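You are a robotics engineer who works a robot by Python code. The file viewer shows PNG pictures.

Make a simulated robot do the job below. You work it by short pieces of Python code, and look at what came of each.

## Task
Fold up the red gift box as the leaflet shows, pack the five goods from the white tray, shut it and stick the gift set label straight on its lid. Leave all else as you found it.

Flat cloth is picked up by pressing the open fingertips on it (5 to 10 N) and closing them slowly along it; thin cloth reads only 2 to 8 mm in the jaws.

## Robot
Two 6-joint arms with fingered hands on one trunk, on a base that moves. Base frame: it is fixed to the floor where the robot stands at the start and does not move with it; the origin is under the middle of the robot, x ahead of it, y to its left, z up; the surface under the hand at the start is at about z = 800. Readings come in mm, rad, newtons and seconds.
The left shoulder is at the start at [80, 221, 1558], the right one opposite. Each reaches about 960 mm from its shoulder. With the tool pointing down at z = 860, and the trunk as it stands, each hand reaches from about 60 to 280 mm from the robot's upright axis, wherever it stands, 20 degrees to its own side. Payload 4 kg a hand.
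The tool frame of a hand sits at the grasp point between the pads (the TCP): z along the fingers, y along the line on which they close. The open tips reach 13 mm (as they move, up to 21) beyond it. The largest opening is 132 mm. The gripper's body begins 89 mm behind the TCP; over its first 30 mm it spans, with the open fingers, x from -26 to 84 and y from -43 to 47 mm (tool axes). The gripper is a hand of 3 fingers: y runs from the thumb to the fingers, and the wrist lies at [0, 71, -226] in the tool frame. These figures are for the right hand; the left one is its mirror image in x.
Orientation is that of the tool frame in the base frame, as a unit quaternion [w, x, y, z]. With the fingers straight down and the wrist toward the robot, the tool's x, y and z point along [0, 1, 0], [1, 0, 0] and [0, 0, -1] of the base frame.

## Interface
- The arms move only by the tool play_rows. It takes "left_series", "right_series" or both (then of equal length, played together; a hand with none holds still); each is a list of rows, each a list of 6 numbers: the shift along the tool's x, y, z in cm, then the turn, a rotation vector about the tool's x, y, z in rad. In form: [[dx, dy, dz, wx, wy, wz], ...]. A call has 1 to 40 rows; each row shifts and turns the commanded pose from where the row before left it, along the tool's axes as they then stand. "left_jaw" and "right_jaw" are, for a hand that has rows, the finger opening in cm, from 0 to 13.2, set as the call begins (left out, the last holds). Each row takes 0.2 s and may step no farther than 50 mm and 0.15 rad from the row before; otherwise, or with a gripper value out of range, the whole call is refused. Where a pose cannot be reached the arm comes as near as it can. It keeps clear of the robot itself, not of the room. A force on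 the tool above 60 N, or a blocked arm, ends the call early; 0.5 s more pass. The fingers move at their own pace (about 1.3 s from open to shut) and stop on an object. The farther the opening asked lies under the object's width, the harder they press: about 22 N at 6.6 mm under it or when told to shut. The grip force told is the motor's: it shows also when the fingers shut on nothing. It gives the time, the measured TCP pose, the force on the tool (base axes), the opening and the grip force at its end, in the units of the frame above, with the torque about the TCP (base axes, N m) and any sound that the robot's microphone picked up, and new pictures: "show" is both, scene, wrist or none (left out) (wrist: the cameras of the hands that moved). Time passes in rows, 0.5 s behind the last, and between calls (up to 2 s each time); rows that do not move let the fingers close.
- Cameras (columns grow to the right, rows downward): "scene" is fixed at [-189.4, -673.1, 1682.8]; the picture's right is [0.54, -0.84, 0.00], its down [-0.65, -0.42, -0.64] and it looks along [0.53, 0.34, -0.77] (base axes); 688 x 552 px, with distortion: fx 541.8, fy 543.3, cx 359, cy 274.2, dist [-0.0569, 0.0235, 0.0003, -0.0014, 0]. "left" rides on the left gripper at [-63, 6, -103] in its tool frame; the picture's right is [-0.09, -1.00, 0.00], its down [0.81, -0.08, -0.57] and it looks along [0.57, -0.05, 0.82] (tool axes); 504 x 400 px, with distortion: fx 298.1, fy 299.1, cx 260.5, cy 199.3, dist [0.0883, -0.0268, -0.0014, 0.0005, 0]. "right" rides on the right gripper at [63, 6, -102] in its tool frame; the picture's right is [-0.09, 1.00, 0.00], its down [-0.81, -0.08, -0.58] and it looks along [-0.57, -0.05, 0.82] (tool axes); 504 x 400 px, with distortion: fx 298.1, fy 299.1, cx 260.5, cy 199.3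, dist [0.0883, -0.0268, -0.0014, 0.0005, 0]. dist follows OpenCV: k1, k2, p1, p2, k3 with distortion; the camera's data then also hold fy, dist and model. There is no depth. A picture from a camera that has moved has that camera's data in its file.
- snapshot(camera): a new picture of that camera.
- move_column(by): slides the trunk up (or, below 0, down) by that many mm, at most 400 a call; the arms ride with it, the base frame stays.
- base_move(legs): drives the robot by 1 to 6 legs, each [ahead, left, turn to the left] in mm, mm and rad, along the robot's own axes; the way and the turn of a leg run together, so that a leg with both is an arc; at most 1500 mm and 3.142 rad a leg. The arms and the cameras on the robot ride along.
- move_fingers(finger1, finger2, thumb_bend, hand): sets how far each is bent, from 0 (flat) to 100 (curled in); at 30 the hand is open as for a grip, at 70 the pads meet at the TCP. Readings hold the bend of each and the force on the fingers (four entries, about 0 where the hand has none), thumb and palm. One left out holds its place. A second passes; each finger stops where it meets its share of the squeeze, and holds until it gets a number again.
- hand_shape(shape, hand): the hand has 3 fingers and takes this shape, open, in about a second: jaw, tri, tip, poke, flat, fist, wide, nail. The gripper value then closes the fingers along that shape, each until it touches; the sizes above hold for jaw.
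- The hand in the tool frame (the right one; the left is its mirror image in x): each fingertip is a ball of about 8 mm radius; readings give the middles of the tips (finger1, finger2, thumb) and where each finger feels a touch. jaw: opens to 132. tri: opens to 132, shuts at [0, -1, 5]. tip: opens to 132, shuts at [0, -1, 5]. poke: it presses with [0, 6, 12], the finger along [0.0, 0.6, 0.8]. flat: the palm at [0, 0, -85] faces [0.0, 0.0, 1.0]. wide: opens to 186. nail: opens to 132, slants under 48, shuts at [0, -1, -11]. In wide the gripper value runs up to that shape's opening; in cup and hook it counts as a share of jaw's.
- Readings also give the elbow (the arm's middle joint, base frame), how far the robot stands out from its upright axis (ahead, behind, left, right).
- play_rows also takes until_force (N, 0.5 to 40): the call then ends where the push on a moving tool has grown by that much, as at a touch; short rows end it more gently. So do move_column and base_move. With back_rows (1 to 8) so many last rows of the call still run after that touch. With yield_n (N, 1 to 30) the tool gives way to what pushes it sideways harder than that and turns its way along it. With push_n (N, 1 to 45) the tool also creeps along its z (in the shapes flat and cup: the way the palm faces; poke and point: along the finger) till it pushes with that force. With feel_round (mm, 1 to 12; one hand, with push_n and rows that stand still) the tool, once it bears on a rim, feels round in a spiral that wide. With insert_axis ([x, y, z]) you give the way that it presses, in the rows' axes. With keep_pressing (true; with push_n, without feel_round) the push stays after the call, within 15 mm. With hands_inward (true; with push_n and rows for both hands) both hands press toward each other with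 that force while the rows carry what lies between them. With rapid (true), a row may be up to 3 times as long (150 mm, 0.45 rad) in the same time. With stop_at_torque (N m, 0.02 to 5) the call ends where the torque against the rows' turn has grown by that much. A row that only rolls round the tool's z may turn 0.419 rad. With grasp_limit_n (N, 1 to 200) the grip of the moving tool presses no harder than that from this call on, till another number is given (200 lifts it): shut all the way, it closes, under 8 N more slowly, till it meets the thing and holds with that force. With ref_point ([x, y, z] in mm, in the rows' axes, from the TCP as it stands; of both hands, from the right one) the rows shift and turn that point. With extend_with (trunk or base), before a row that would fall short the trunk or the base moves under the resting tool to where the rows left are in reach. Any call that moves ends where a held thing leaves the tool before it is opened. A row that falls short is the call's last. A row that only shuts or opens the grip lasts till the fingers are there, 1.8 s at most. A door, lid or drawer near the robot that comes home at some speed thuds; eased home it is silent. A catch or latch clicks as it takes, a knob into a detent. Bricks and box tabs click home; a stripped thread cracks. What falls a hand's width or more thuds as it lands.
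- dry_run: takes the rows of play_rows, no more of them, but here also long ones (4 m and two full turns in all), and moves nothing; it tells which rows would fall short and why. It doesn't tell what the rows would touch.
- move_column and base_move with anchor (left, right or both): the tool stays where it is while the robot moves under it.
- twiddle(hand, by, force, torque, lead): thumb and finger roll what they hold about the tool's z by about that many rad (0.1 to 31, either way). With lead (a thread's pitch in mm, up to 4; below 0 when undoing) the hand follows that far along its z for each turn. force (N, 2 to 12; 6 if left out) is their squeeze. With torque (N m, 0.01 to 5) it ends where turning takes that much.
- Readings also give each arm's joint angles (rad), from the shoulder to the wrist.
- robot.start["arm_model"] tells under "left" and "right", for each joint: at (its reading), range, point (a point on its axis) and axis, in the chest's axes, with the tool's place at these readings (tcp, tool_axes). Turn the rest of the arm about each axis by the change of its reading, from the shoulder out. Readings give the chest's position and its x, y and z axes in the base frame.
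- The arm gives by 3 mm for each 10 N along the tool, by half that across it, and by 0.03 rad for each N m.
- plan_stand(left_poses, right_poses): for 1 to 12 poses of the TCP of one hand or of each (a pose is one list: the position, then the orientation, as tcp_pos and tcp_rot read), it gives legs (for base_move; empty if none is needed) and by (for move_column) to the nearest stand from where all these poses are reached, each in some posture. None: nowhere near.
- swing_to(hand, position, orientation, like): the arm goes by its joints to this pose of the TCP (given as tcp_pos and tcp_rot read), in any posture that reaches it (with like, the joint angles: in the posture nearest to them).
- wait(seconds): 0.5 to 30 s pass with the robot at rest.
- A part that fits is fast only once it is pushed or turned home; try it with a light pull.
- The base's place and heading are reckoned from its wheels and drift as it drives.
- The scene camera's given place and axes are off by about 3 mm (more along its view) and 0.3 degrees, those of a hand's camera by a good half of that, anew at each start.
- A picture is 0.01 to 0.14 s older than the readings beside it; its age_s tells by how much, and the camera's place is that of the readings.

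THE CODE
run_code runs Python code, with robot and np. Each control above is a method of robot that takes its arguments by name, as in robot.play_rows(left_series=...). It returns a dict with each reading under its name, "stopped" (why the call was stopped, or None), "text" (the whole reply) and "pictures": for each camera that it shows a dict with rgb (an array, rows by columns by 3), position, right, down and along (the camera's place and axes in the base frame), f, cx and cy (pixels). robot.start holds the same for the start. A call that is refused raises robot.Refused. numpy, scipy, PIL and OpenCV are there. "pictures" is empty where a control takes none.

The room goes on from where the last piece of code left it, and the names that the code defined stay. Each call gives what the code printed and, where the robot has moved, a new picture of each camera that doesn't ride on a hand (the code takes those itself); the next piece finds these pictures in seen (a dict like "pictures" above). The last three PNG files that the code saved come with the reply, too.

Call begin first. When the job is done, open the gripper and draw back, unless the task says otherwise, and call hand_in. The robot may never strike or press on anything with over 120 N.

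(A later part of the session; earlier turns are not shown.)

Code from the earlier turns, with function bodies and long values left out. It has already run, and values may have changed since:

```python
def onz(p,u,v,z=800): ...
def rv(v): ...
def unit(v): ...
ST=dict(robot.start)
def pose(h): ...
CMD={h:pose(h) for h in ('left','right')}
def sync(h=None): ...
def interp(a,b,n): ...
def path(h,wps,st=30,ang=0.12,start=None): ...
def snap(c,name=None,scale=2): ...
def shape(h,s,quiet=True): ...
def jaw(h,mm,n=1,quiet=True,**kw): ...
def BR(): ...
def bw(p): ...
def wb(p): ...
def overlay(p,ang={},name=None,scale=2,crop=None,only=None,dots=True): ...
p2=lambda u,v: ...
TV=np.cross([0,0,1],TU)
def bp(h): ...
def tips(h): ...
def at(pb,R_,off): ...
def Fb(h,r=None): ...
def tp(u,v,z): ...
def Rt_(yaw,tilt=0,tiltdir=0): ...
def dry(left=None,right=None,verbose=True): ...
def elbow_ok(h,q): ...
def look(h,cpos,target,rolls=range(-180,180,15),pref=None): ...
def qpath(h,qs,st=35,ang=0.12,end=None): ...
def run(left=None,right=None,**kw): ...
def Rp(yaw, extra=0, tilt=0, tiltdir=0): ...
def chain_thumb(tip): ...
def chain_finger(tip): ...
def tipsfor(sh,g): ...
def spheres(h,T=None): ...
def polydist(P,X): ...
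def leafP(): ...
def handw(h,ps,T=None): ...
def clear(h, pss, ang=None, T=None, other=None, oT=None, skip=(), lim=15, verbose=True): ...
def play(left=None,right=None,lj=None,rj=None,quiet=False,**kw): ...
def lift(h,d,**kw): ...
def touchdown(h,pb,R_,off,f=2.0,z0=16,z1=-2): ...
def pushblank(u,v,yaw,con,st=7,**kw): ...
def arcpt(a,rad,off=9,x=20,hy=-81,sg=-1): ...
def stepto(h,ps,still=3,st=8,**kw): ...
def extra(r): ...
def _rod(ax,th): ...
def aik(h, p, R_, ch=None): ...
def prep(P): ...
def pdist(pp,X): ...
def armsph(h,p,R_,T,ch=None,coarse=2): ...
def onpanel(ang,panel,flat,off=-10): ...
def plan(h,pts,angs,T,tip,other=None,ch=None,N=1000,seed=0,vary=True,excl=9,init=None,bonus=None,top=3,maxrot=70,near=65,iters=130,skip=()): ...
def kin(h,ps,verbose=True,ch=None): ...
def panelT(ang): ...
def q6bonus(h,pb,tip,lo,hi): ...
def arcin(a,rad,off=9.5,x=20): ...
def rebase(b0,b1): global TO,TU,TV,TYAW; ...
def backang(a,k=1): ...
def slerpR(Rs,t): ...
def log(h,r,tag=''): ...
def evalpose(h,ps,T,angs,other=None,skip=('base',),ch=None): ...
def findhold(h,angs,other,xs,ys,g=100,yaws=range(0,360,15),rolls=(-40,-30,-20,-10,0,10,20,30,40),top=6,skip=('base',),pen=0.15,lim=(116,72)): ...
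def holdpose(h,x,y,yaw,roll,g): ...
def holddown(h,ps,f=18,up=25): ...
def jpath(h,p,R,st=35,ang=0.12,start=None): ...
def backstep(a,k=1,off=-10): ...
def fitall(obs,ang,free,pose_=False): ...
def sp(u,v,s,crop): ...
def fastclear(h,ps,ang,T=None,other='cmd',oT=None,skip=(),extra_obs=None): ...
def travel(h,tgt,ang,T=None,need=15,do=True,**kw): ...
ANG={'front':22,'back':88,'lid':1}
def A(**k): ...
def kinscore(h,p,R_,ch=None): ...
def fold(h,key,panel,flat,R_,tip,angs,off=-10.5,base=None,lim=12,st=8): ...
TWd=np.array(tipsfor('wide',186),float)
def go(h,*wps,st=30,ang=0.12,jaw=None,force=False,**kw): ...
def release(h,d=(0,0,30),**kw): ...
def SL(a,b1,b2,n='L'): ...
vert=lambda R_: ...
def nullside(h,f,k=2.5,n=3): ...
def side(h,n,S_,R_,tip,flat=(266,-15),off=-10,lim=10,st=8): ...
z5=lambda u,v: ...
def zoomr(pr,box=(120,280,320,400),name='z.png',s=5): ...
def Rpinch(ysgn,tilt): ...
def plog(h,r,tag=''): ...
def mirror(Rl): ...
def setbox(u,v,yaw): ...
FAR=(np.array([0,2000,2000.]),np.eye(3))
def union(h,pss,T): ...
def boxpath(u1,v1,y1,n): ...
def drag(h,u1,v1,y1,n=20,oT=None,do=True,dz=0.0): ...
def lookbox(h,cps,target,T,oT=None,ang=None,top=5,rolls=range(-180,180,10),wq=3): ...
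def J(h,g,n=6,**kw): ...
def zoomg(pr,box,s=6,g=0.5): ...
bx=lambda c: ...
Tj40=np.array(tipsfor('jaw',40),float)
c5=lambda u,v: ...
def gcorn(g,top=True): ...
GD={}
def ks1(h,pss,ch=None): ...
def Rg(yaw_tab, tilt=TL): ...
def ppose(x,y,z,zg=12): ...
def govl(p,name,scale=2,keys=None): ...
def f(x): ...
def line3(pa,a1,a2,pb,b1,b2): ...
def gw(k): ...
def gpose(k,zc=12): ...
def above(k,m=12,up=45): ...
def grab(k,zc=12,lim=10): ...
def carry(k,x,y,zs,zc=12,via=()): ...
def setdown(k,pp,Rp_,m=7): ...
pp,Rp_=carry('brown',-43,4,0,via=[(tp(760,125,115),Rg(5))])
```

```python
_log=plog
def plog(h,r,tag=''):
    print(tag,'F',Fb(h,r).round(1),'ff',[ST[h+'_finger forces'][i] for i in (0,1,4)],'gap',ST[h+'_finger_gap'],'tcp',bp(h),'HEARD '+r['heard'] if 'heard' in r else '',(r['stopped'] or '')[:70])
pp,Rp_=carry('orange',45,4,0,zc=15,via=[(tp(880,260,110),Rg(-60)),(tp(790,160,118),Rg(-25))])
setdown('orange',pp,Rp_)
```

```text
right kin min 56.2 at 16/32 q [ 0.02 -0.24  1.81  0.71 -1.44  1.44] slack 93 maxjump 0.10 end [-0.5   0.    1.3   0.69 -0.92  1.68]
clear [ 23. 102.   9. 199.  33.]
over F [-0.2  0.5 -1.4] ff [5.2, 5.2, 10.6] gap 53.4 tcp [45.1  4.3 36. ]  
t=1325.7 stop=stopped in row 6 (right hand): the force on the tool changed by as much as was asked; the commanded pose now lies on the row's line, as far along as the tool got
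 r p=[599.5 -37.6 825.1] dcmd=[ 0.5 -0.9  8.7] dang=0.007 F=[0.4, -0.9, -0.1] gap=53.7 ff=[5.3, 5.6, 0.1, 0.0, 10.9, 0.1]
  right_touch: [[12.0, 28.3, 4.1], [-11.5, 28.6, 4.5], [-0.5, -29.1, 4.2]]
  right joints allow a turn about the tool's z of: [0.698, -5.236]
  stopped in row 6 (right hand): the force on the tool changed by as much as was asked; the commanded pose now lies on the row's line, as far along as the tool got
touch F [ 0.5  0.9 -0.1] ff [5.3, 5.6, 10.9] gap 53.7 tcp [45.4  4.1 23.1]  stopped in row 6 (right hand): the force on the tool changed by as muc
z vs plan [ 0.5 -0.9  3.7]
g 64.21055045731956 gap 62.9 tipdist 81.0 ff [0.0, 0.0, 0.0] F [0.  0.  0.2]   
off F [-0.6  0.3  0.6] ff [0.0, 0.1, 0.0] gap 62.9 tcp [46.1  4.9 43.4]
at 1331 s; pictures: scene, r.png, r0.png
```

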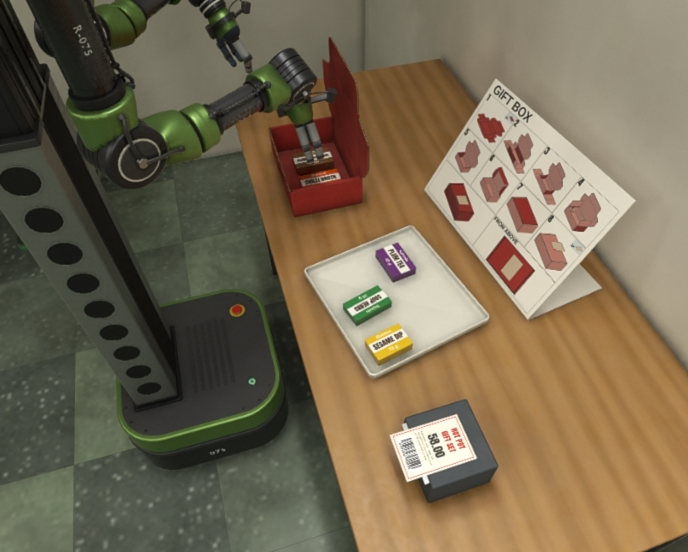

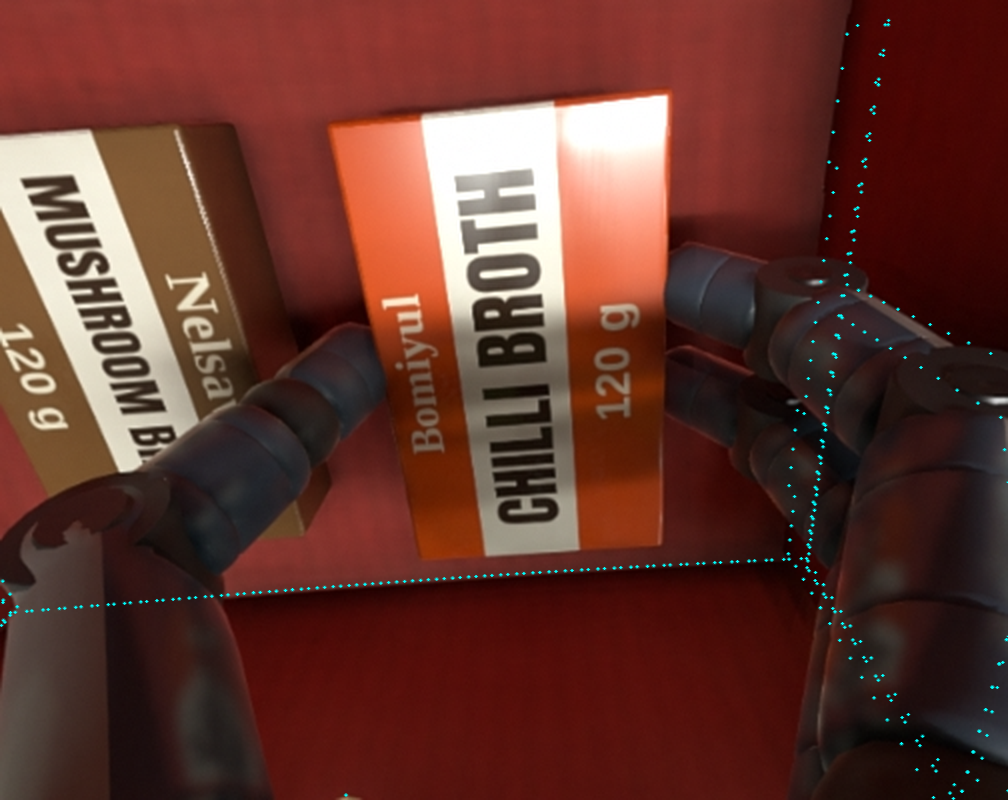

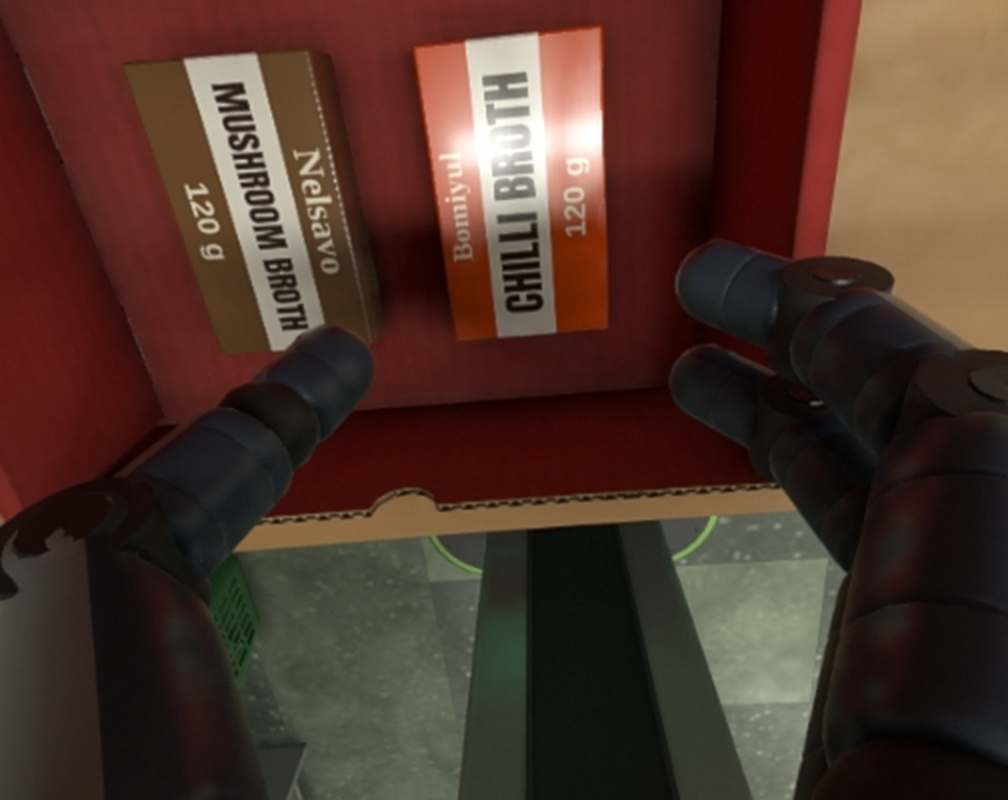

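```python
r=go('right',(tp(560,115,130),Rg(0)),(tp(700,130,120),Rg(0)),st=30,quiet=True)
pr=above('yellow',m=9)
```

```text
yellow kin [17. 29.]
right jpath n 11 q [ 0.15 -0.22  1.78  0.72 -1.53  1.34] -> [ 0.74  0.25  1.13  0.53 -1.88  0.58] zmin 882
right travel bump [0, 0, 0] minclear 26 rows 11
[960. 157.] [array([994. , 178. ,  63.2]), array([999. , 155. ,  59.6]), array([922. , 150. ,  62.8])]
at 1338 s; pictures: scene, r1.png
```

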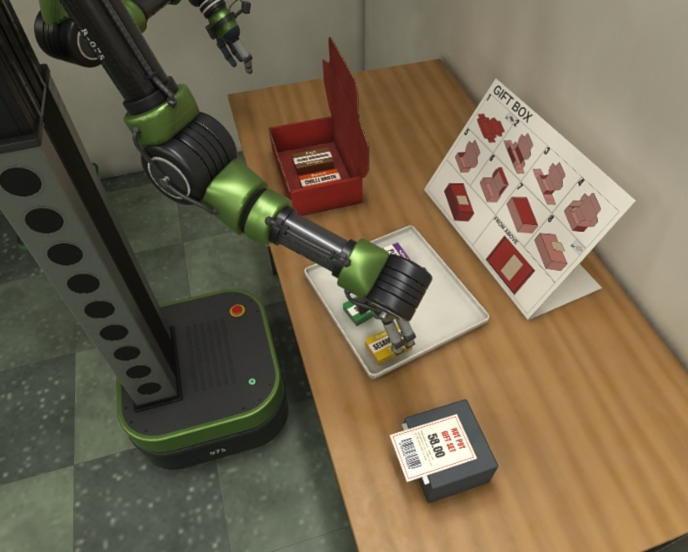

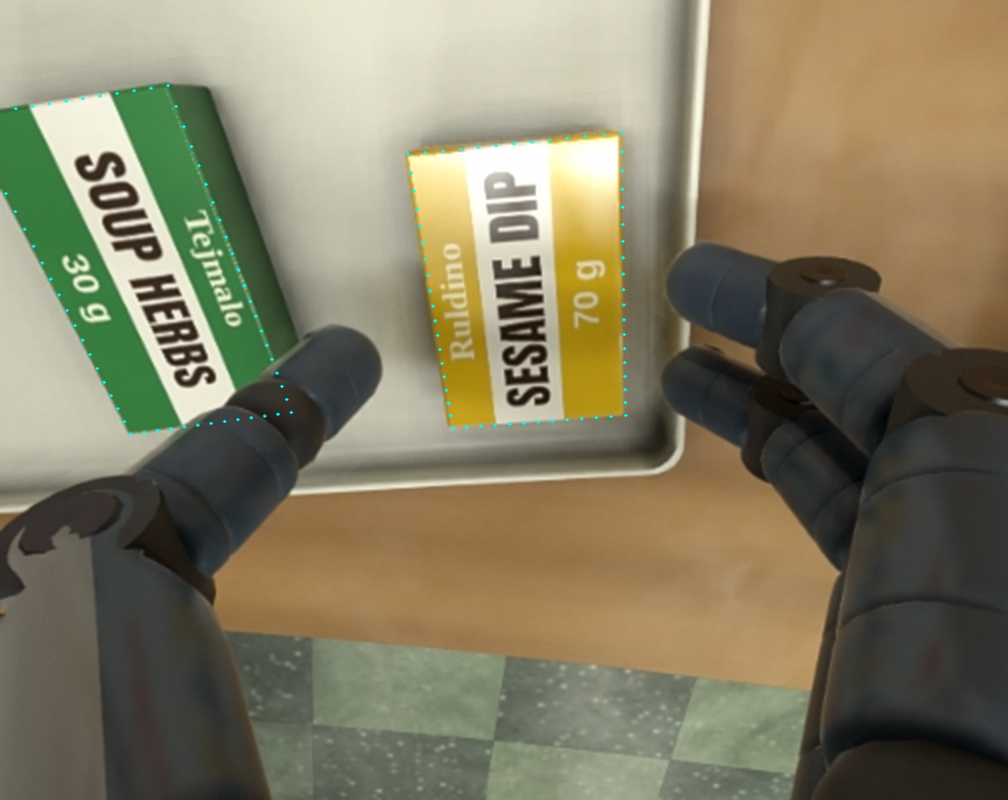

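```python
GD['yellow'][0]-=2.6; GD['yellow'][1]-=0.3
stepto('right',(gpose('yellow')[0]+[0,0,35],gpose('yellow')[1]))
ok=grab('yellow',zc=11)
if ok and ST['right_finger forces'][4]>4:
    pp,Rp_=carry('yellow',45,4,20,zc=13,via=[(tp(900,150,90),Rg(10)),(tp(780,130,118),Rg(4))])
    setdown('yellow',pp,Rp_)
```

```text
t=1341.7 stop=stopped in row 6 (right hand): the force on the tool changed by as much as was asked; the commanded pose now lies on the row's line, as far along as the tool got
 r p=[ 308.1 -412.8  823.3] dcmd=[-1.6  0.5  1.3] dang=0.004 F=[1.3, 1.6, 0.8] gap=58.4 ff=[0.0, 2.0, 0.0, 0.1, 0.0, 0.1]
  right_touch: [None, [-12.4, 45.6, 3.5], None]
  right joints allow a turn about the tool's z of: [2.443, -3.665]
  stopped in row 6 (right hand): the force on the tool changed by as much as was asked; the commanded pose now lies on the row's line, as far along as the tool got
down F [-2.1  0.   0.8] ff [0.0, 2.0, 0.0] gap 58.4 tcp [520.5   6.3  21.3]  stopped in row 6 (right hand): the force on the tool changed by as muc
[array([992. , 177. ,  17.8]), array([995. , 153. ,  14.5]), array([920. , 149. ,  17.4])]
at 1342 s; pictures: scene
```

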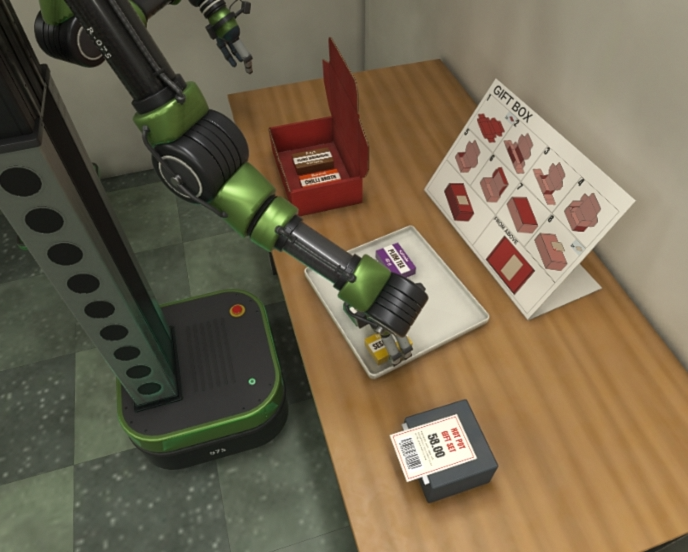

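```python
def closeup(k,lim=10):
    sync('right'); p_,R_=CMD['right']
    r=J('right',gw(k)-10,n=8,grasp_limit_n=lim)
    r=play(right=interp(CMD['right'],(p_+[0,0,12],R_),4)+interp((p_+[0,0,12],R_),(p_+[0,0,55],R_),4)+[(p_+[0,0,55],R_)]*4,quiet=True); plog('right',r,'up')
closeup('yellow')
if ST['right_finger forces'][4]>4:
    pp,Rp_=carry('yellow',45,4,20,zc=14.5,via=[(tp(900,150,90),Rg(10)),(tp(780,130,118),Rg(4))])
    setdown('yellow',pp,Rp_)
```

```text
g 40.757815652341485 gap 47.9 tipdist 64.1 ff [4.9, 5.1, 10.1] F [-0.2 -0.   0.2]   
up F [-0.1 -0.1 -0.8] ff [4.8, 5.0, 9.9] gap 47.9 tcp [520.2   6.3  77. ]  
right kin min 12.7 at 1/29 q [ 0.68  0.15  1.29  0.57 -1.88  0.69] slack 88 maxjump 0.08 end [-0.49 -0.01  1.38  0.66 -0.97  1.73]
clear [ 43. 205.  11. 201.  26.]
over F [-0.4 -1.3 -0.5] ff [4.7, 5.3, 10.1] gap 47.3 tcp [44.2  4.9 54.7]  
t=1354.5 stop=stopped in row 6 (right hand): the force on the tool changed by as much as was asked; the commanded pose now lies on the row's line, as far along as the tool got
 r p=[601.5 -37.9 845.4] dcmd=[ 2.5 -1.2  9.5] dang=0.003 F=[-0.1, 0.4, -0.2] gap=47.6 ff=[5.0, 5.4, 0.0, 0.0, 10.3, 0.1]
  right_touch: [[11.6, 26.3, 5.2], [-10.7, 25.5, 5.5], [0.1, -25.6, 4.0]]
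  right joints allow a turn about the tool's z of: [0.698, -5.236]
  stopped in row 6 (right hand): the force on the tool changed by as much as was asked; the commanded pose now lies on the row's line, as far along as the tool got
touch F [-0.2 -0.3 -0.2] ff [5.0, 5.4, 10.3] gap 47.6 tcp [44.4  5.9 43.4]  stopped in row 6 (right hand): the force on the tool changed by as muc
z vs plan [ 2.5 -1.2  4.5]
g 57.757815652341485 gap 56.8 tipdist 73.4 ff [0.1, 0.1, 0.1] F [-0.1  0.   0. ]   
off F [ 0.5 -0.4 -1. ] ff [0.1, 0.0, 0.0] gap 56.8 tcp [44.5  4.5 65.4]
at 1359 s; pictures: scene, r.png, r0.png
```

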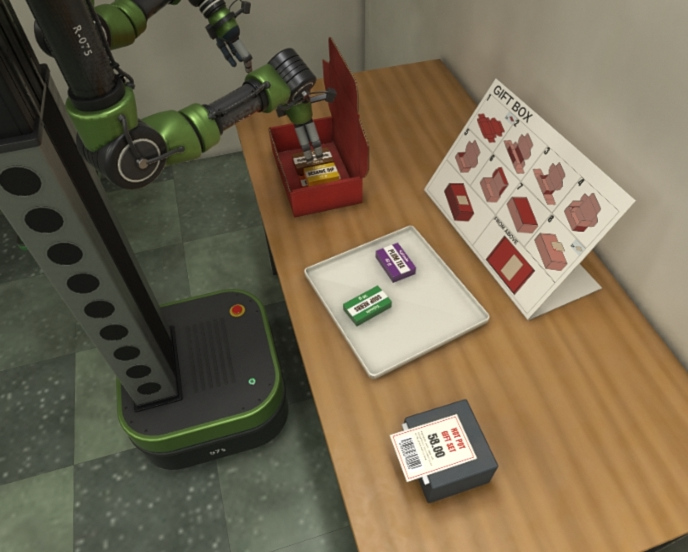

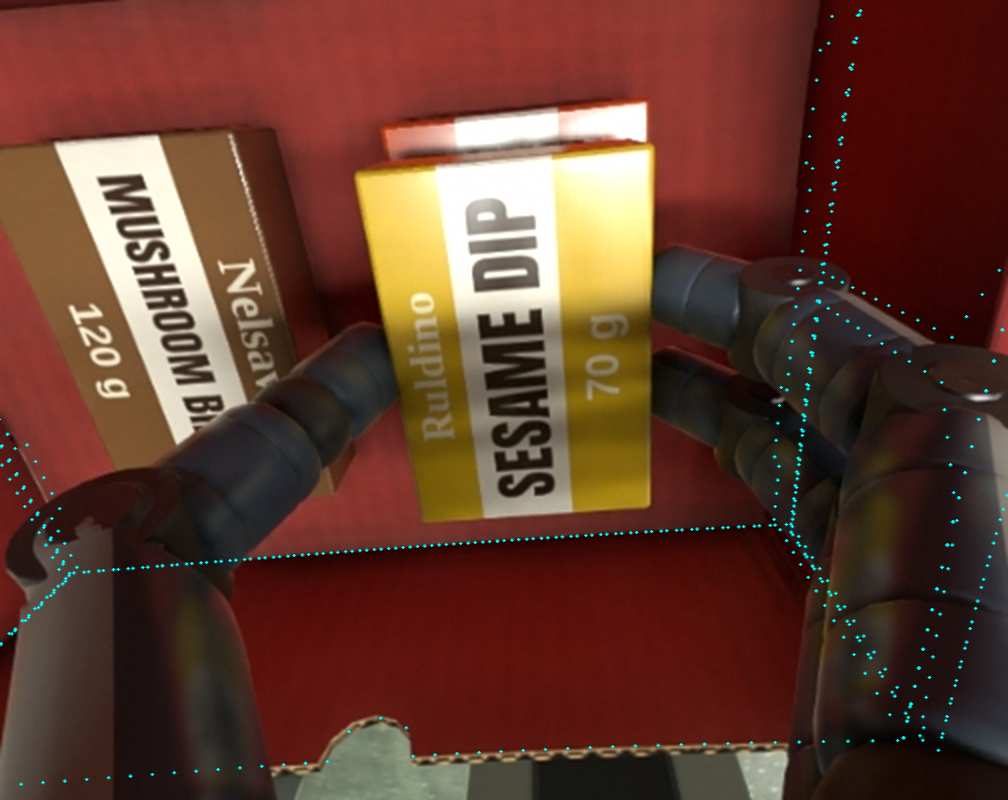

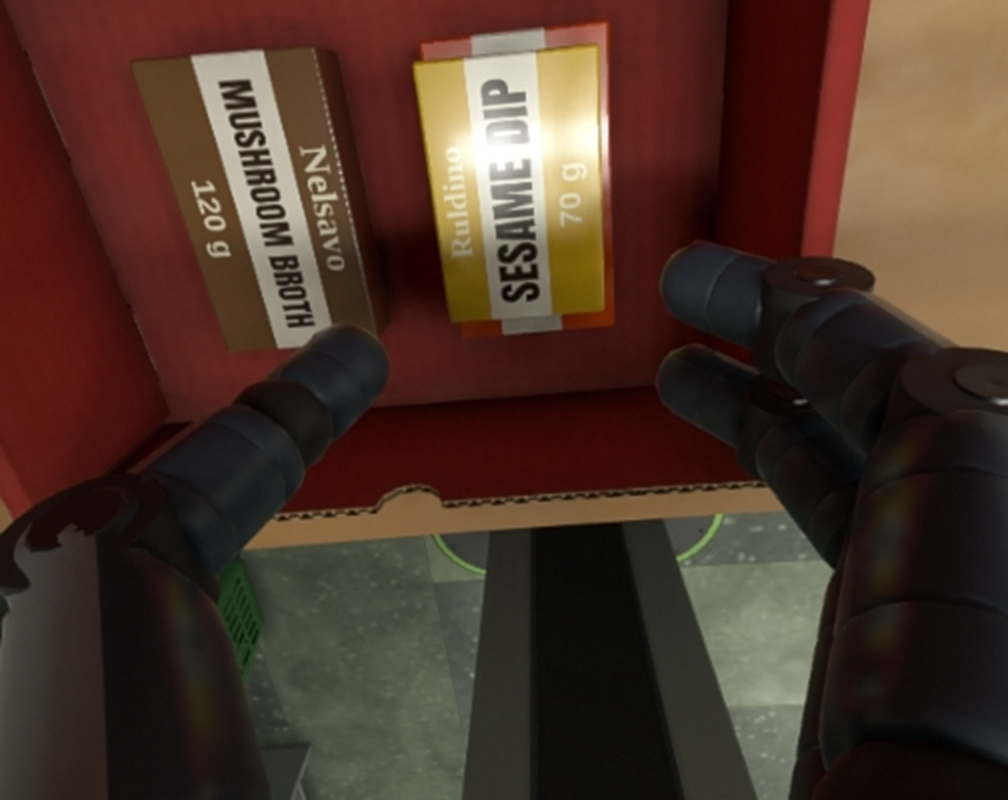

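```python
r=go('right',(tp(560,115,130),Rg(0)),(tp(700,130,120),Rg(0)),st=30,quiet=True)
pr=above('purple',m=12)
```

```text
purple kin [13. 13.]
right jpath n 16 q [ 0.15 -0.22  1.78  0.72 -1.53  1.34] -> [ 0.05 -0.02  1.47  0.   -0.73  2.88] zmin 883
right travel bump [0, 0, 0] minclear 23 rows 16
[773. 239.] [array([791. , 201. ,  64.5]), array([768. , 198. ,  60.4]), array([767. , 281. ,  62.9])]
at 1367 s; pictures: scene, r1.png
```

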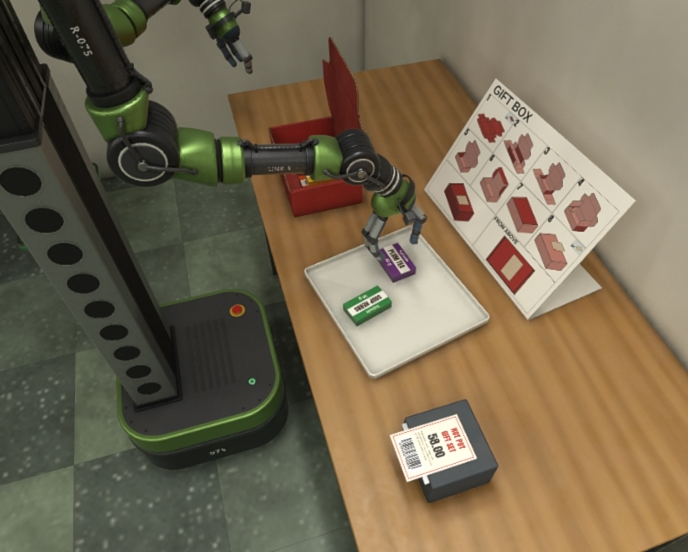

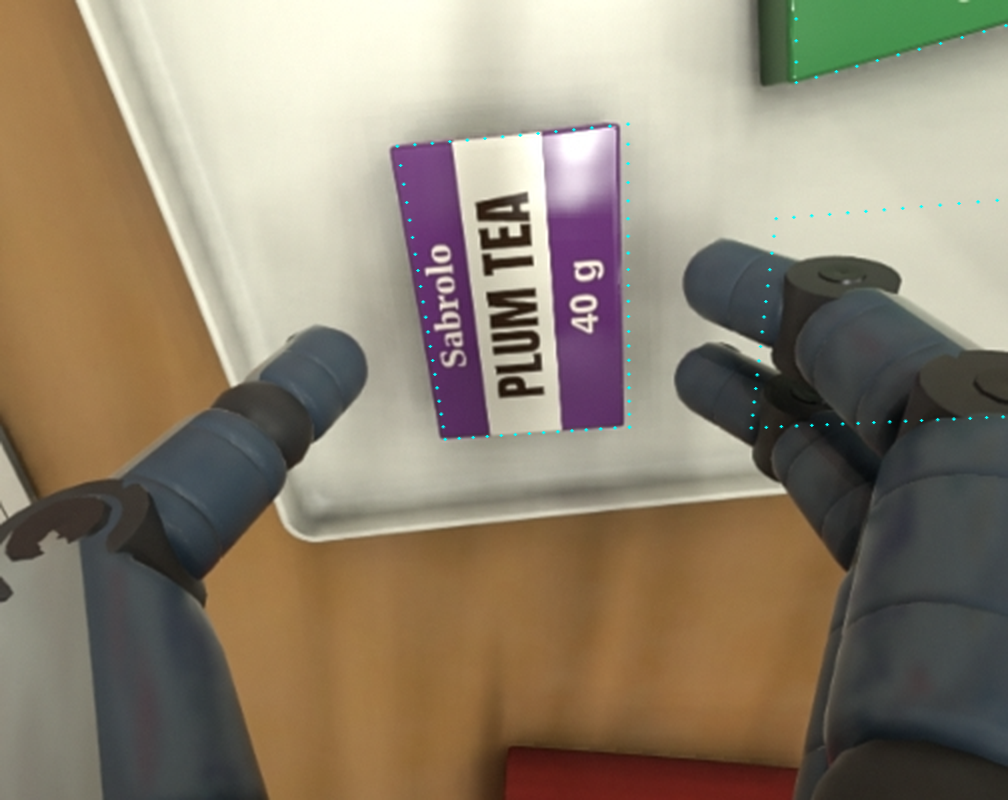

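```python
GD['purple'][1]+=1.2
ok=grab('purple',zc=10)
if ok and ST['right_finger forces'][4]>4:
    pp,Rp_=carry('purple',-43,4,24,zc=14,via=[(tp(790,190,105),Rg(-55)),(tp(760,130,118),Rg(-20))])
    setdown('purple',pp,Rp_)
    r=go('right',(tp(560,115,130),Rg(0)),(tp(700,130,120),Rg(0)),st=30,quiet=True)
    pr=above('green',m=12)
```

```text
down F [-0.5 -0.4  0.7] ff [0.0, 0.6, 0.0] gap 65.5 tcp [335.6  89.1  19.2]  
[array([792. , 201. ,  16.6]), array([769. , 197. ,  12.4]), array([768., 281.,  15.])]
g 43.99697779927632 gap 51.1 tipdist 66.3 ff [4.6, 5.6, 8.9] F [ 0.  -0.4  1.5]   
up F [-0.1 -0.2 -0.4] ff [4.6, 4.6, 9.1] gap 50.6 tcp [335.   88.6  73.8]  
right kin min 30.7 at 0/34 q [ 0.08 -0.05  1.5   0.12 -0.74  2.69] slack 92 maxjump 0.17 end [-0.68  0.12  1.23  0.59 -0.85  1.91]
clear [ 46. 135.  11. 123.  25.]
over F [ 0.6  0.8 -0.2] ff [4.4, 4.4, 8.8] gap 50.0 tcp [-43.1   3.5  57.5]  
t=1383.5 stop=stopped in row 7 (right hand): the force on the tool changed by as much as was asked; the commanded pose now lies on the row's line, as far along as the tool got
 r p=[654.2  33.1 844.7] dcmd=[0.9 0.6 5.3] dang=0.003 F=[-0.7, 0.0, -0.2] gap=49.8 ff=[4.6, 4.7, 0.0, 0.0, 8.9, 0.0]
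  right_touch: [[11.2, 28.3, 5.1], [-11.6, 26.9, 5.6], [-0.1, -27.6, 3.6]]
  right joints allow a turn about the tool's z of: [0.524, -5.411]
  stopped in row 7 (right hand): the force on the tool changed by as much as was asked; the commanded pose now lies on the row's line, as far along as the tool got
touch F [ 0.4 -0.6 -0.2] ff [4.6, 4.7, 8.9] gap 49.8 tcp [-44.    3.6  42.7]  stopped in row 7 (right hand): the force on the tool changed by as muc
z vs plan [0.9 0.6 0.3]
g 60.99697779927632 gap 60.7 tipdist 76.7 ff [0.0, 0.1, 0.1] F [-0.  -0.1  0.2]   
off F [-0.2 -0.9  0.2] ff [0.1, 0.0, 0.1] gap 60.7 tcp [-43.6   2.7  61.6]  
green kin [17. 30.]
right jpath n 7 q [ 0.15 -0.22  1.78  0.72 -1.53  1.34] -> [ 0.57  0.06  1.38  0.58 -1.88  0.7 ] zmin 883
right travel bump [0, 0, 0] minclear 23 rows 7
[862. 147.] [array([895. , 170. ,  62.6]), array([902. , 148. ,  58.6]), array([825. , 137. ,  61.3])]
at 1395 s; pictures: scene, r.png, r0.png, r1.png
```

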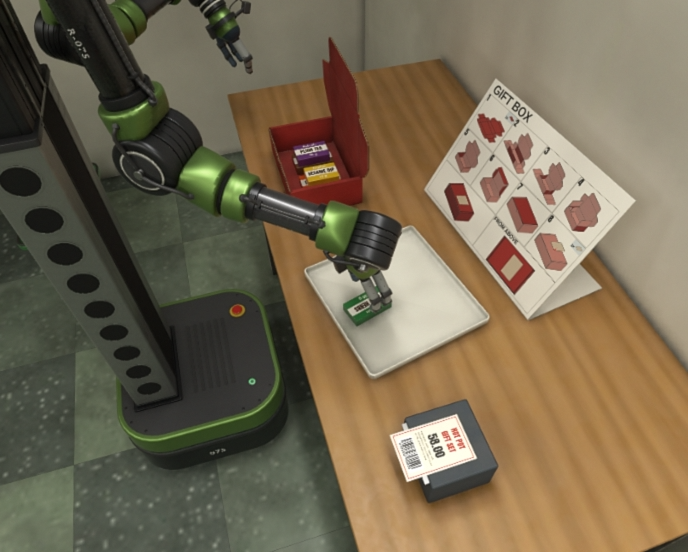

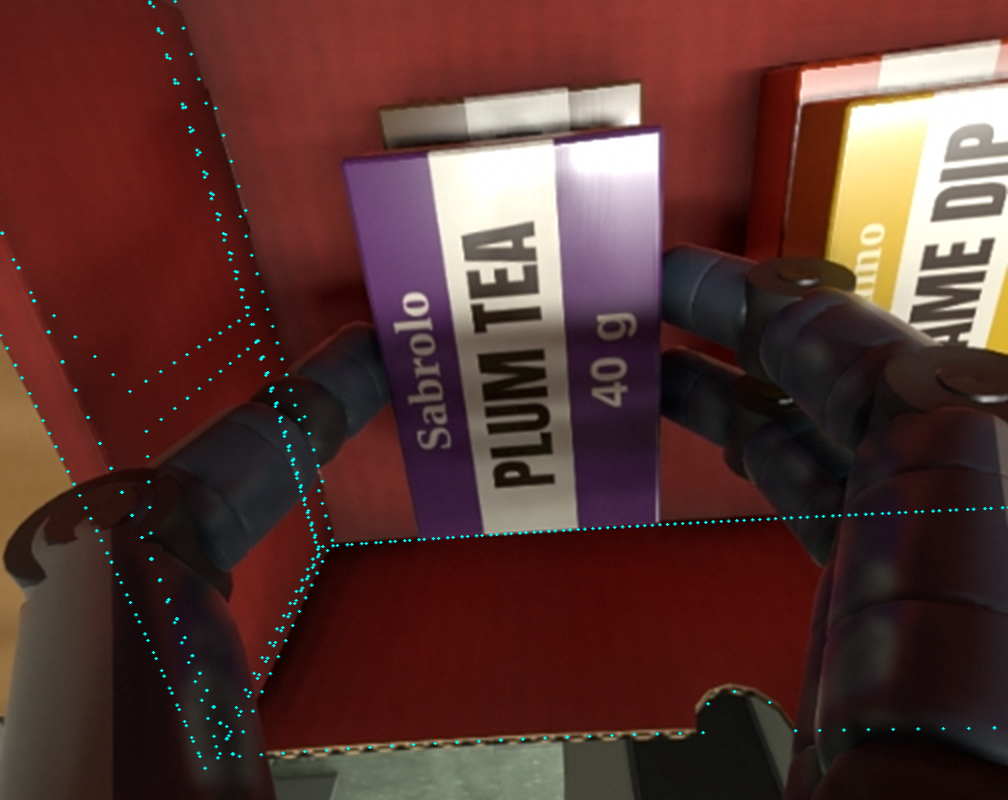

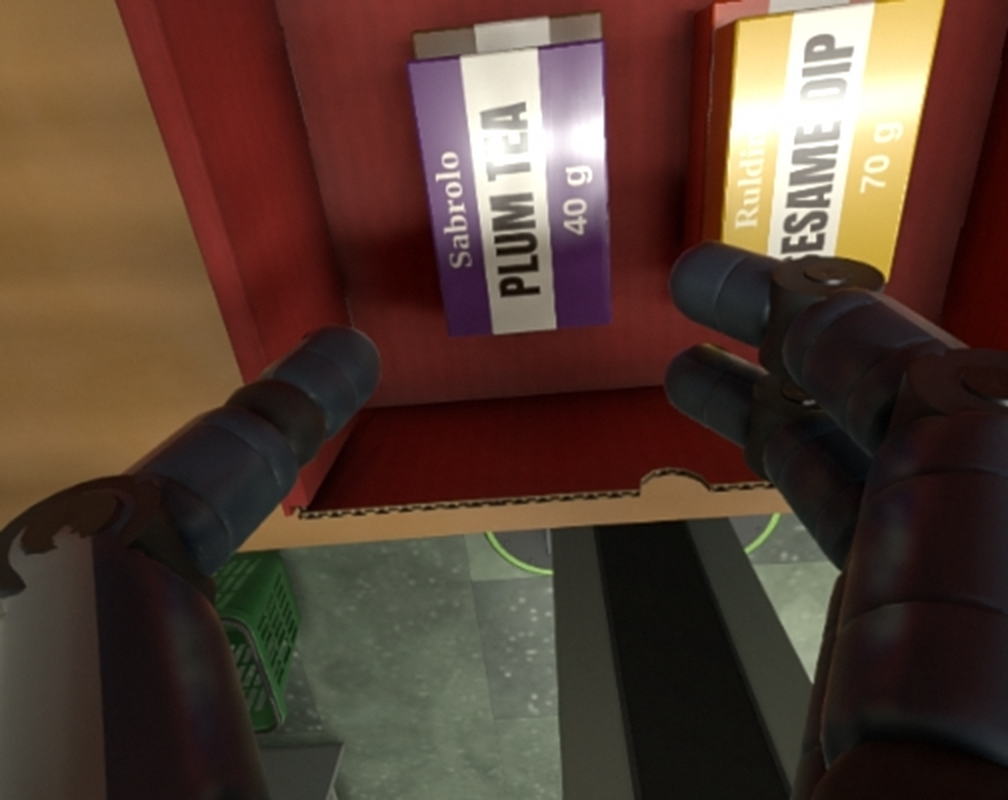

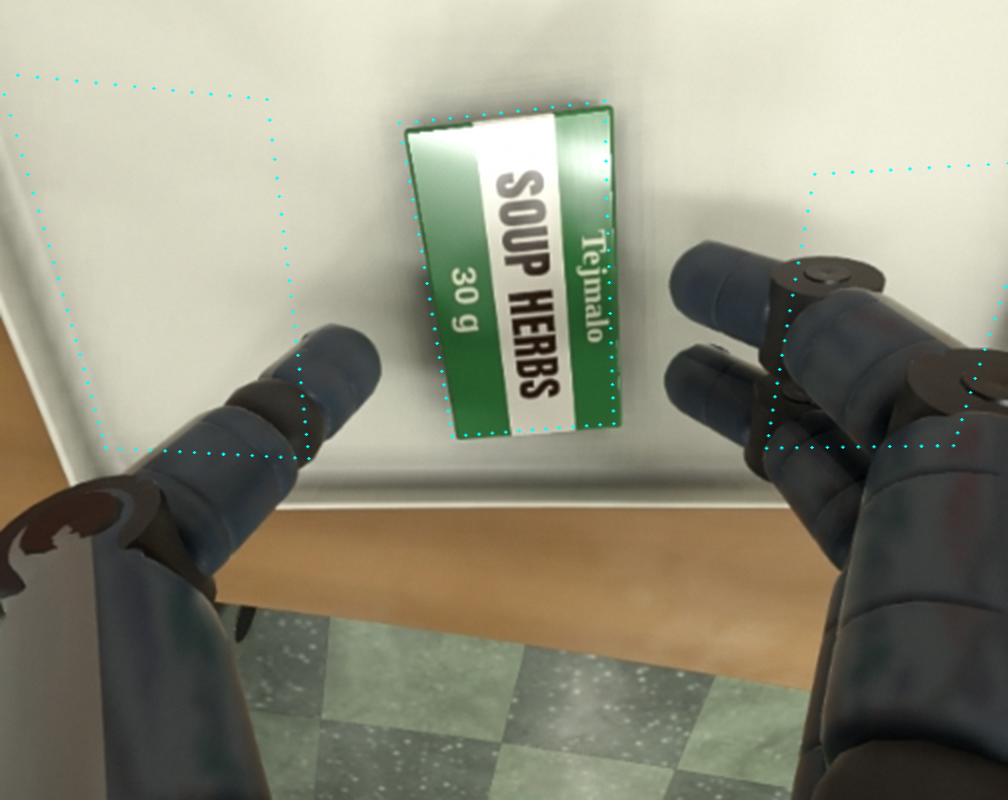

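```python
GD['green'][0]+=0.8; GD['green'][1]-=0.8
ok=grab('green',zc=11,lim=8)
if not ok: closeup('green',8)
if ST['right_finger forces'][4]>4:
    pp,Rp_=carry('green',44,4,42,zc=12,via=[(tp(830,140,95),Rg(10)),(tp(760,130,118),Rg(4))])
    setdown('green',pp,Rp_)
    jaw('right',132,grasp_limit_n=200)
    r=go('right',(bw([0,-10,140]),Rg(0,18)),st=20,quiet=True)
    pr=snap('right','r0.png'); overlay(pr,ANG,'r.png',2)
```

```text
down F [-0.3 -0.1 -0.4] ff [0.0, 0.0, 0.0] gap 60.1 tcp [425.2  -4.2  19.8]  
[array([895. , 168. ,  17.3]), array([903. , 147. ,  13.3]), array([826., 135.,  16.])]
g 38.06184212624895 gap 45.7 tipdist 62.6 ff [3.9, 3.9, 7.8] F [ 0.1 -0.1  0. ]   
up F [-0.1  0.1 -0.6] ff [3.9, 3.8, 7.8] gap 45.7 tcp [426.6  -4.4  76.6]  
right kin min 16.1 at 0/24 q [ 0.54  0.01  1.45  0.61 -1.85  0.79] slack 133 maxjump 0.09 end [-0.5  -0.02  1.45  0.63 -1.01  1.78]
clear [ 59. 209.  11. 200.  27.]
over F [ 0.4  0.4 -0.1] ff [4.0, 4.0, 7.8] gap 45.7 tcp [46.5  3.4 72.7]  
t=1409.9 stop=stopped in row 5 (right hand): the force on the tool changed by as much as was asked; the commanded pose now lies on the row's line, as far along as the tool got
 r p=[597.7 -37.  867.5] dcmd=[-1.9 -1.1 12.1] dang=0.004 F=[0.1, -0.7, 0.1] gap=45.7 ff=[3.9, 4.0, 0.0, 0.1, 8.1, 0.0]
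  right_touch: [[11.5, 24.7, 4.8], [-11.8, 25.2, 5.1], [-0.4, -23.6, 4.5]]
  right joints allow a turn about the tool's z of: [0.698, -5.236]
  stopped in row 5 (right hand): the force on the tool changed by as much as was asked; the commanded pose now lies on the row's line, as far along as the tool got
touch F [0.5 0.5 0.1] ff [3.9, 4.0, 8.1] gap 45.7 tcp [46.   2.4 65.5]  stopped in row 5 (right hand): the force on the tool changed by as muc
z vs plan [-1.9 -1.1  7.1]
g 55.06184212624895 gap 54.9 tipdist 70.2 ff [0.1, 0.0, 0.1] F [ 0.2 -0.2 -0. ]   
off F [-0.5 -0.2  0.4] ff [0.1, 0.0, 0.0] gap 54.9 tcp [45.   3.  84.4]
at 1418 s; pictures: scene, r0.png, r.png
```

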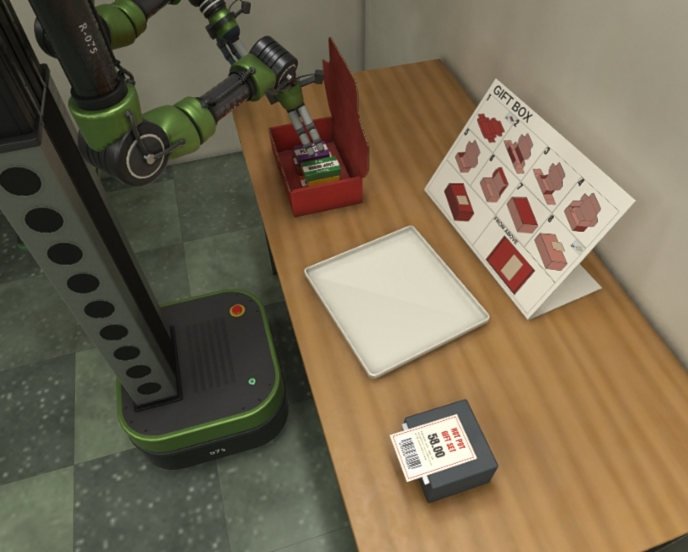

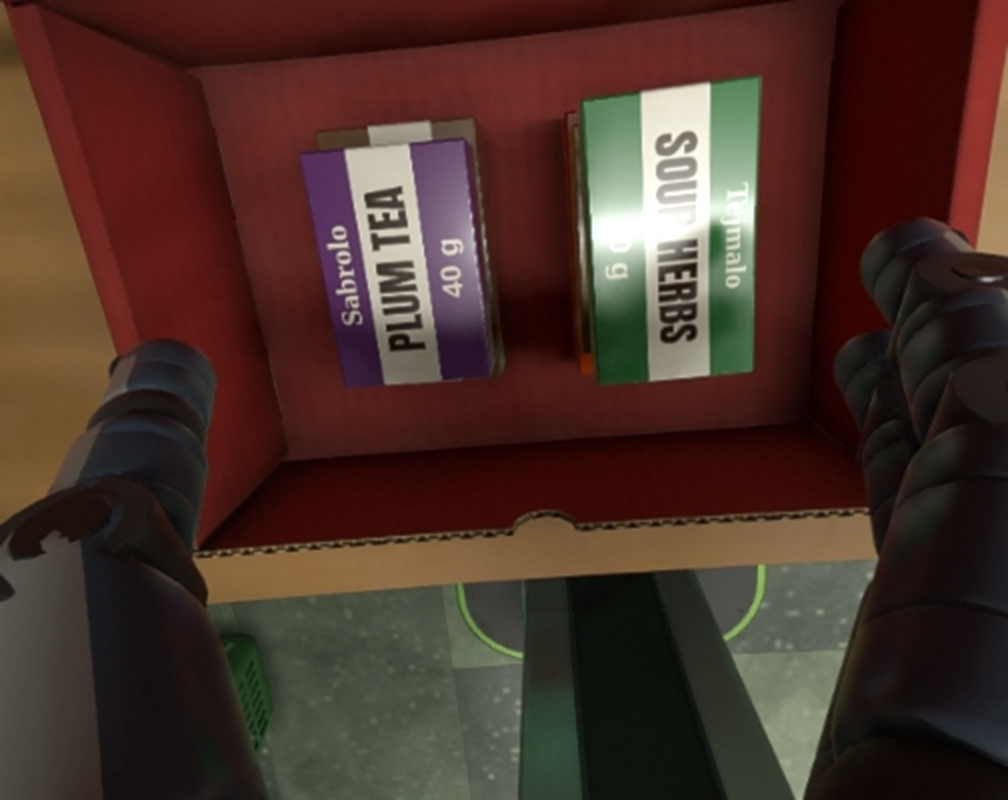

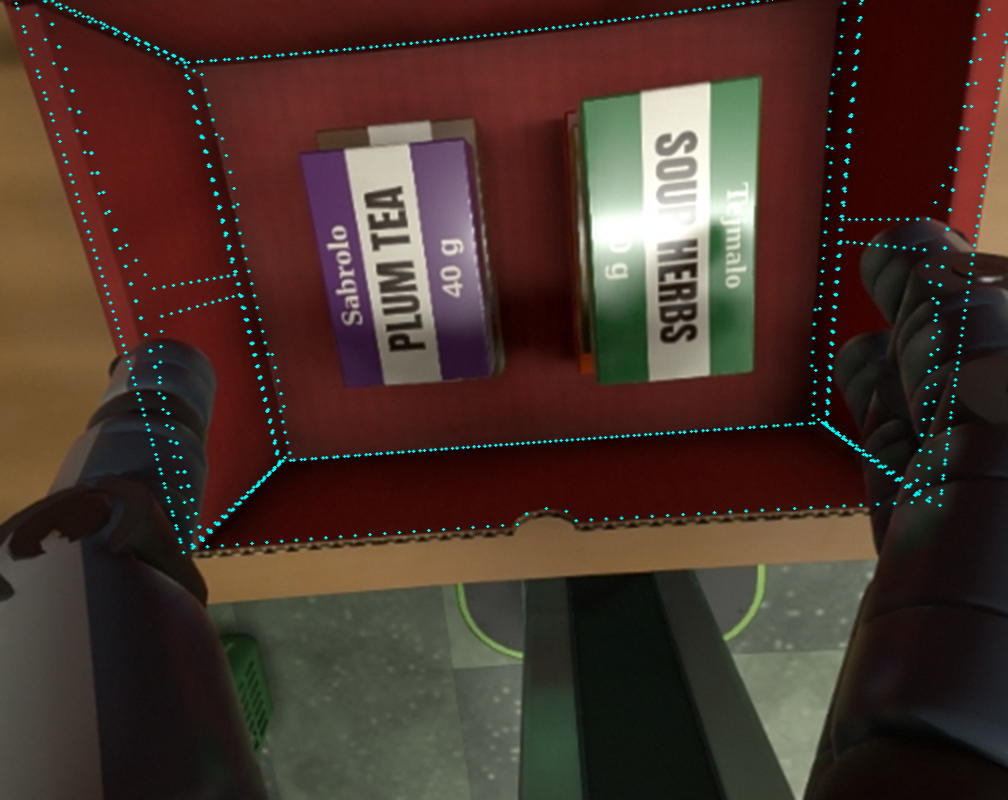

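```python
for z in (60,66,72):
    P=[wb(onz(pr,*p2(*q),802+z)) for q in [(598,384),(582,99),(762,75),(753,374)]]
    print(z,[round(float(np.linalg.norm(P[i]-P[(i+1)%4])),1) for i in range(4)],np.mean(P,0).round(1))
STK=[(np.array([-73.,-45,0]),np.array([-14.,52,45])),(np.array([15.,-45,0]),np.array([76.,53,68]))]
def goodsclear(h,pss,T):
    c,r_,n=spheres(h,T); out=[]
    for p_,R_ in pss:
        X=wb(p_+c@R_.T); out.append(min((np.linalg.norm(np.maximum(np.maximum(lo-X,X-hi),0),axis=1)-r_).min() for lo,hi in STK))
    return round(min(out),1)
TW=np.array(TWd,float); print(TW)
def vhold(xa=0,yt=-60,yf=73.0,xf=None):
    xf=xa if xf is None else xf
    d=(TW[0]+TW[1])/2-TW[2]; L=np.linalg.norm(d); dz=np.sqrt(L*L-(yf-yt)**2-(xf-xa)**2)
    e=np.array([xf-xa,yf-yt,dz])/L; xx=unit(np.array([-1,0,0.])-e*(-e[0])); zz=np.cross(xx,e)
    Rl=np.c_[xx,e,zz]@rv([-np.arctan2(d[2],d[1]),0,0]); R_=BR()@Rl
    return at(np.array([xa,yt,8.5]),R_,TW[2])
for h in ('left','right'):
    vp=vhold(); print(h,wb(vp[0]+TW@vp[1].T).round(1).tolist(),ks1(h,[vp,(vp[0]+[0,0,90],vp[1])]).round(),aik(h,*vp)[0].round(2),'goods',goodsclear(h,[vp],TW))
    clear(h,vp,ANG,TW,other=FAR,skip=('base',))
```

```text
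60 [86.4, 50.9, 87.6, 51.0] [46.1  4.6 60. ]
66 [83.7, 49.3, 84.9, 49.5] [44.9  5.  66. ]
72 [81.1, 47.8, 82.2, 47.9] [43.7  5.5 72. ]
[[  12.   102.   -13. ]
 [ -12.   102.   -13. ]
 [   0.  -101.   -13.5]]
left [[-12.0, 73.0, 161.9], [12.0, 73.0, 161.9], [0.0, -60.0, 8.5]] [77. 51.] [[-0.56 -0.2   1.57 -0.09 -1.24  0.58]] goods 12.2
left clear [(-5.1, 'front', 'thk', 0), (-4.6, 'front', 'th1', 0), (-2.9, 'front', 'th2', 0), (-0.3, 'lid', 'f3', 0), (2.2, 'table', 'th2', 0)]
right [[-12.0, 73.0, 161.9], [12.0, 73.0, 161.9], [0.0, -60.0, 8.5]] [74. 47.] [[-0.86  0.03  1.33 -0.13 -1.27  0.89]] goods 12.2
right clear [(-5.1, 'front', 'thk', 0), (-4.6, 'front', 'th1', 0), (-2.9, 'front', 'th2', 0), (-0.3, 'lid', 'f3', 0), (2.2, 'table', 'th2', 0)]
at 1418 s; pictures: none, as the robot has not moved
```

```python
vp=vhold(0.5,-47,73)
print(wb(vp[0]+TW@vp[1].T).round(1).tolist(),'goods',goodsclear('left',[vp],TW)); clear('left',vp,ANG,TW,other=FAR,skip=('base',))
oth=armsph('left',*vp,TW)
aw=[0,25,50,75,100,125]; aW=[A(wR=a) for a in aw]; ptsW=[onpanel(a,'wR',(167,256),-10) for a in aW]
print('wing'); RW_=plan('right',ptsW,aW,TW,TW[2],other=oth,N=900,top=3,maxrot=50)
at_=[0,25,50,75,95,112]; aT=[A(wR=100,tuck=a) for a in at_]; ptsT=[onpanel(a,'tuck',(30,371),-10) for a in aT]
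print('tuck'); RT_=plan('right',ptsT,aT,TW,TW[2],other=oth,N=900,top=3,maxrot=50)
```

```text
[[-11.5, 73.0, 172.2], [12.5, 73.0, 172.2], [0.5, -47.0, 8.5]] goods 6.3
left clear [(-0.4, 'lid', 'f3', 0), (2.2, 'table', 'th2', 0), (3.7, 'front', 'thk', 0), (4.1, 'front', 'th1', 0), (5.9, 'front', 'th2', 0)]
wing
score 28.4 {'kin': 25.6, 'table': 127.4, 'leaf': 170.7, 'box': 26.0, 'other': 64.4} z [-0.52 -0.5  -0.69] [-0.52 -0.5  -0.69] y [ 0.8  -0.57 -0.18] [ 0.8  -0.57 -0.18] thumb [-0.86 -0.13 -0.49] [-0.86 -0.13 -0.49]
score 28.4 {'kin': 28.2, 'table': 201.0, 'leaf': 194.5, 'box': 26.0, 'other': 62.4} z [-0.38 -0.58 -0.72] [-0.38 -0.56 -0.74] y [ 0.69 -0.7   0.2 ] [ 0.69 -0.7   0.18] thumb [-0.69 -0.13 -0.72] [-0.68 -0.11 -0.72]
score 28.4 {'kin': 26.2, 'table': 215.2, 'leaf': 194.3, 'box': 26.2, 'other': 51.6} z [-0.84 -0.46 -0.28] [-0.85 -0.44 -0.29] y [-0.02 -0.49  0.87] [-0.04 -0.49  0.87] thumb [-0.71 -0.13 -0.7 ] [-0.7  -0.12 -0.7 ]
tuck
score 28.2 {'kin': 25.4, 'table': 258.6, 'leaf': 258.1, 'box': 26.5, 'other': 37.0} z [-0.6  -0.63 -0.49] [-0.62 -0.65 -0.45] y [ 0.3  -0.75  0.59] [ 0.35 -0.73  0.58] thumb [-0.67 -0.14 -0.73] [-0.71 -0.17 -0.69]
score 27.7 {'kin': 24.7, 'table': 253.6, 'leaf': 257.3, 'box': 25.3, 'other': 36.2} z [-0.88 -0.43 -0.21] [-0.92 -0.39 -0.1 ] y [ 0.02 -0.47  0.88] [ 0.05 -0.36  0.93] thumb [-0.76 -0.12 -0.64] [-0.8  -0.14 -0.58]
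score 27.6 {'kin': 25.1, 'table': 183.2, 'leaf': 212.4, 'box': 25.9, 'other': 37.0} z [-0.16 -0.31 -0.94] [-0.14  0.05 -0.99] y [ 0.96 -0.26 -0.08] [ 0.97 -0.18 -0.15] thumb [-0.64 -0.12 -0.76] [-0.63  0.14 -0.76]
at 1418 s; pictures: none, as the robot has not moved
```

```python
RWg=RW_[1][0]; RTk=RT_[0]
r=go('right',(bw([150,-60,170]),Rg(0,18)),(bw([280,-40,200]),Rg(0,18)),st=30,quiet=True)
shape('right','wide')
preW=at(np.array([215,100,185.]),RWg,TW[2]); print(ks1('right',[preW]))
ps=travel('right',preW,ANG,TW,do=False); print(fastclear('right',ps,ANG,TW,oT=Tj40).min(0).round()); r=run(right=ps,quiet=True)
shape('left','wide')
v1=vhold(0.5,-44,67); pre=(v1[0]+BR()@np.array([0,-12,105.]),v1[1])
ps=travel('left',pre,ANG,TW,do=False); print(fastclear('left',ps,ANG,TW,oT=TW).min(0).round()); r=run(left=ps,quiet=True)
pl=snap('left','l0.png'); overlay(pl,ANG,'l.png',2); print(tips('left'),ST['left_fingertips'])
```

```text
[23.77746997]
right jpath n 13 q [ 0.25 -0.34  2.09  0.75 -1.63  1.3 ] -> [ 0.27  0.26  1.32  0.81 -1.77  2.53] zmin 963
right travel bump [0, 0, 0] minclear 19 rows 13
[184. 195.  19. 193. 139.]
left jpath n 20 q [ 0.8  -0.4   2.06  0.75 -1.7   1.16] -> [-0.62 -0.32  1.96 -0.17 -1.4   0.63] zmin 959
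left travel bump [-60, 0, 40] minclear 17 rows 20
[113. 289.  17. 196. 999.]
[[ 1.240e+01  5.500e+01  2.821e+02]
 [-1.190e+01  5.400e+01  2.828e+02]
 [-1.000e-01 -5.740e+01  1.109e+02]] [[-12.1, 101.5, -12.0], [12.2, 101.5, -13.2], [-0.3, -103.3, -13.4]]
at 1431 s; pictures: scene, l0.png, l.png
```

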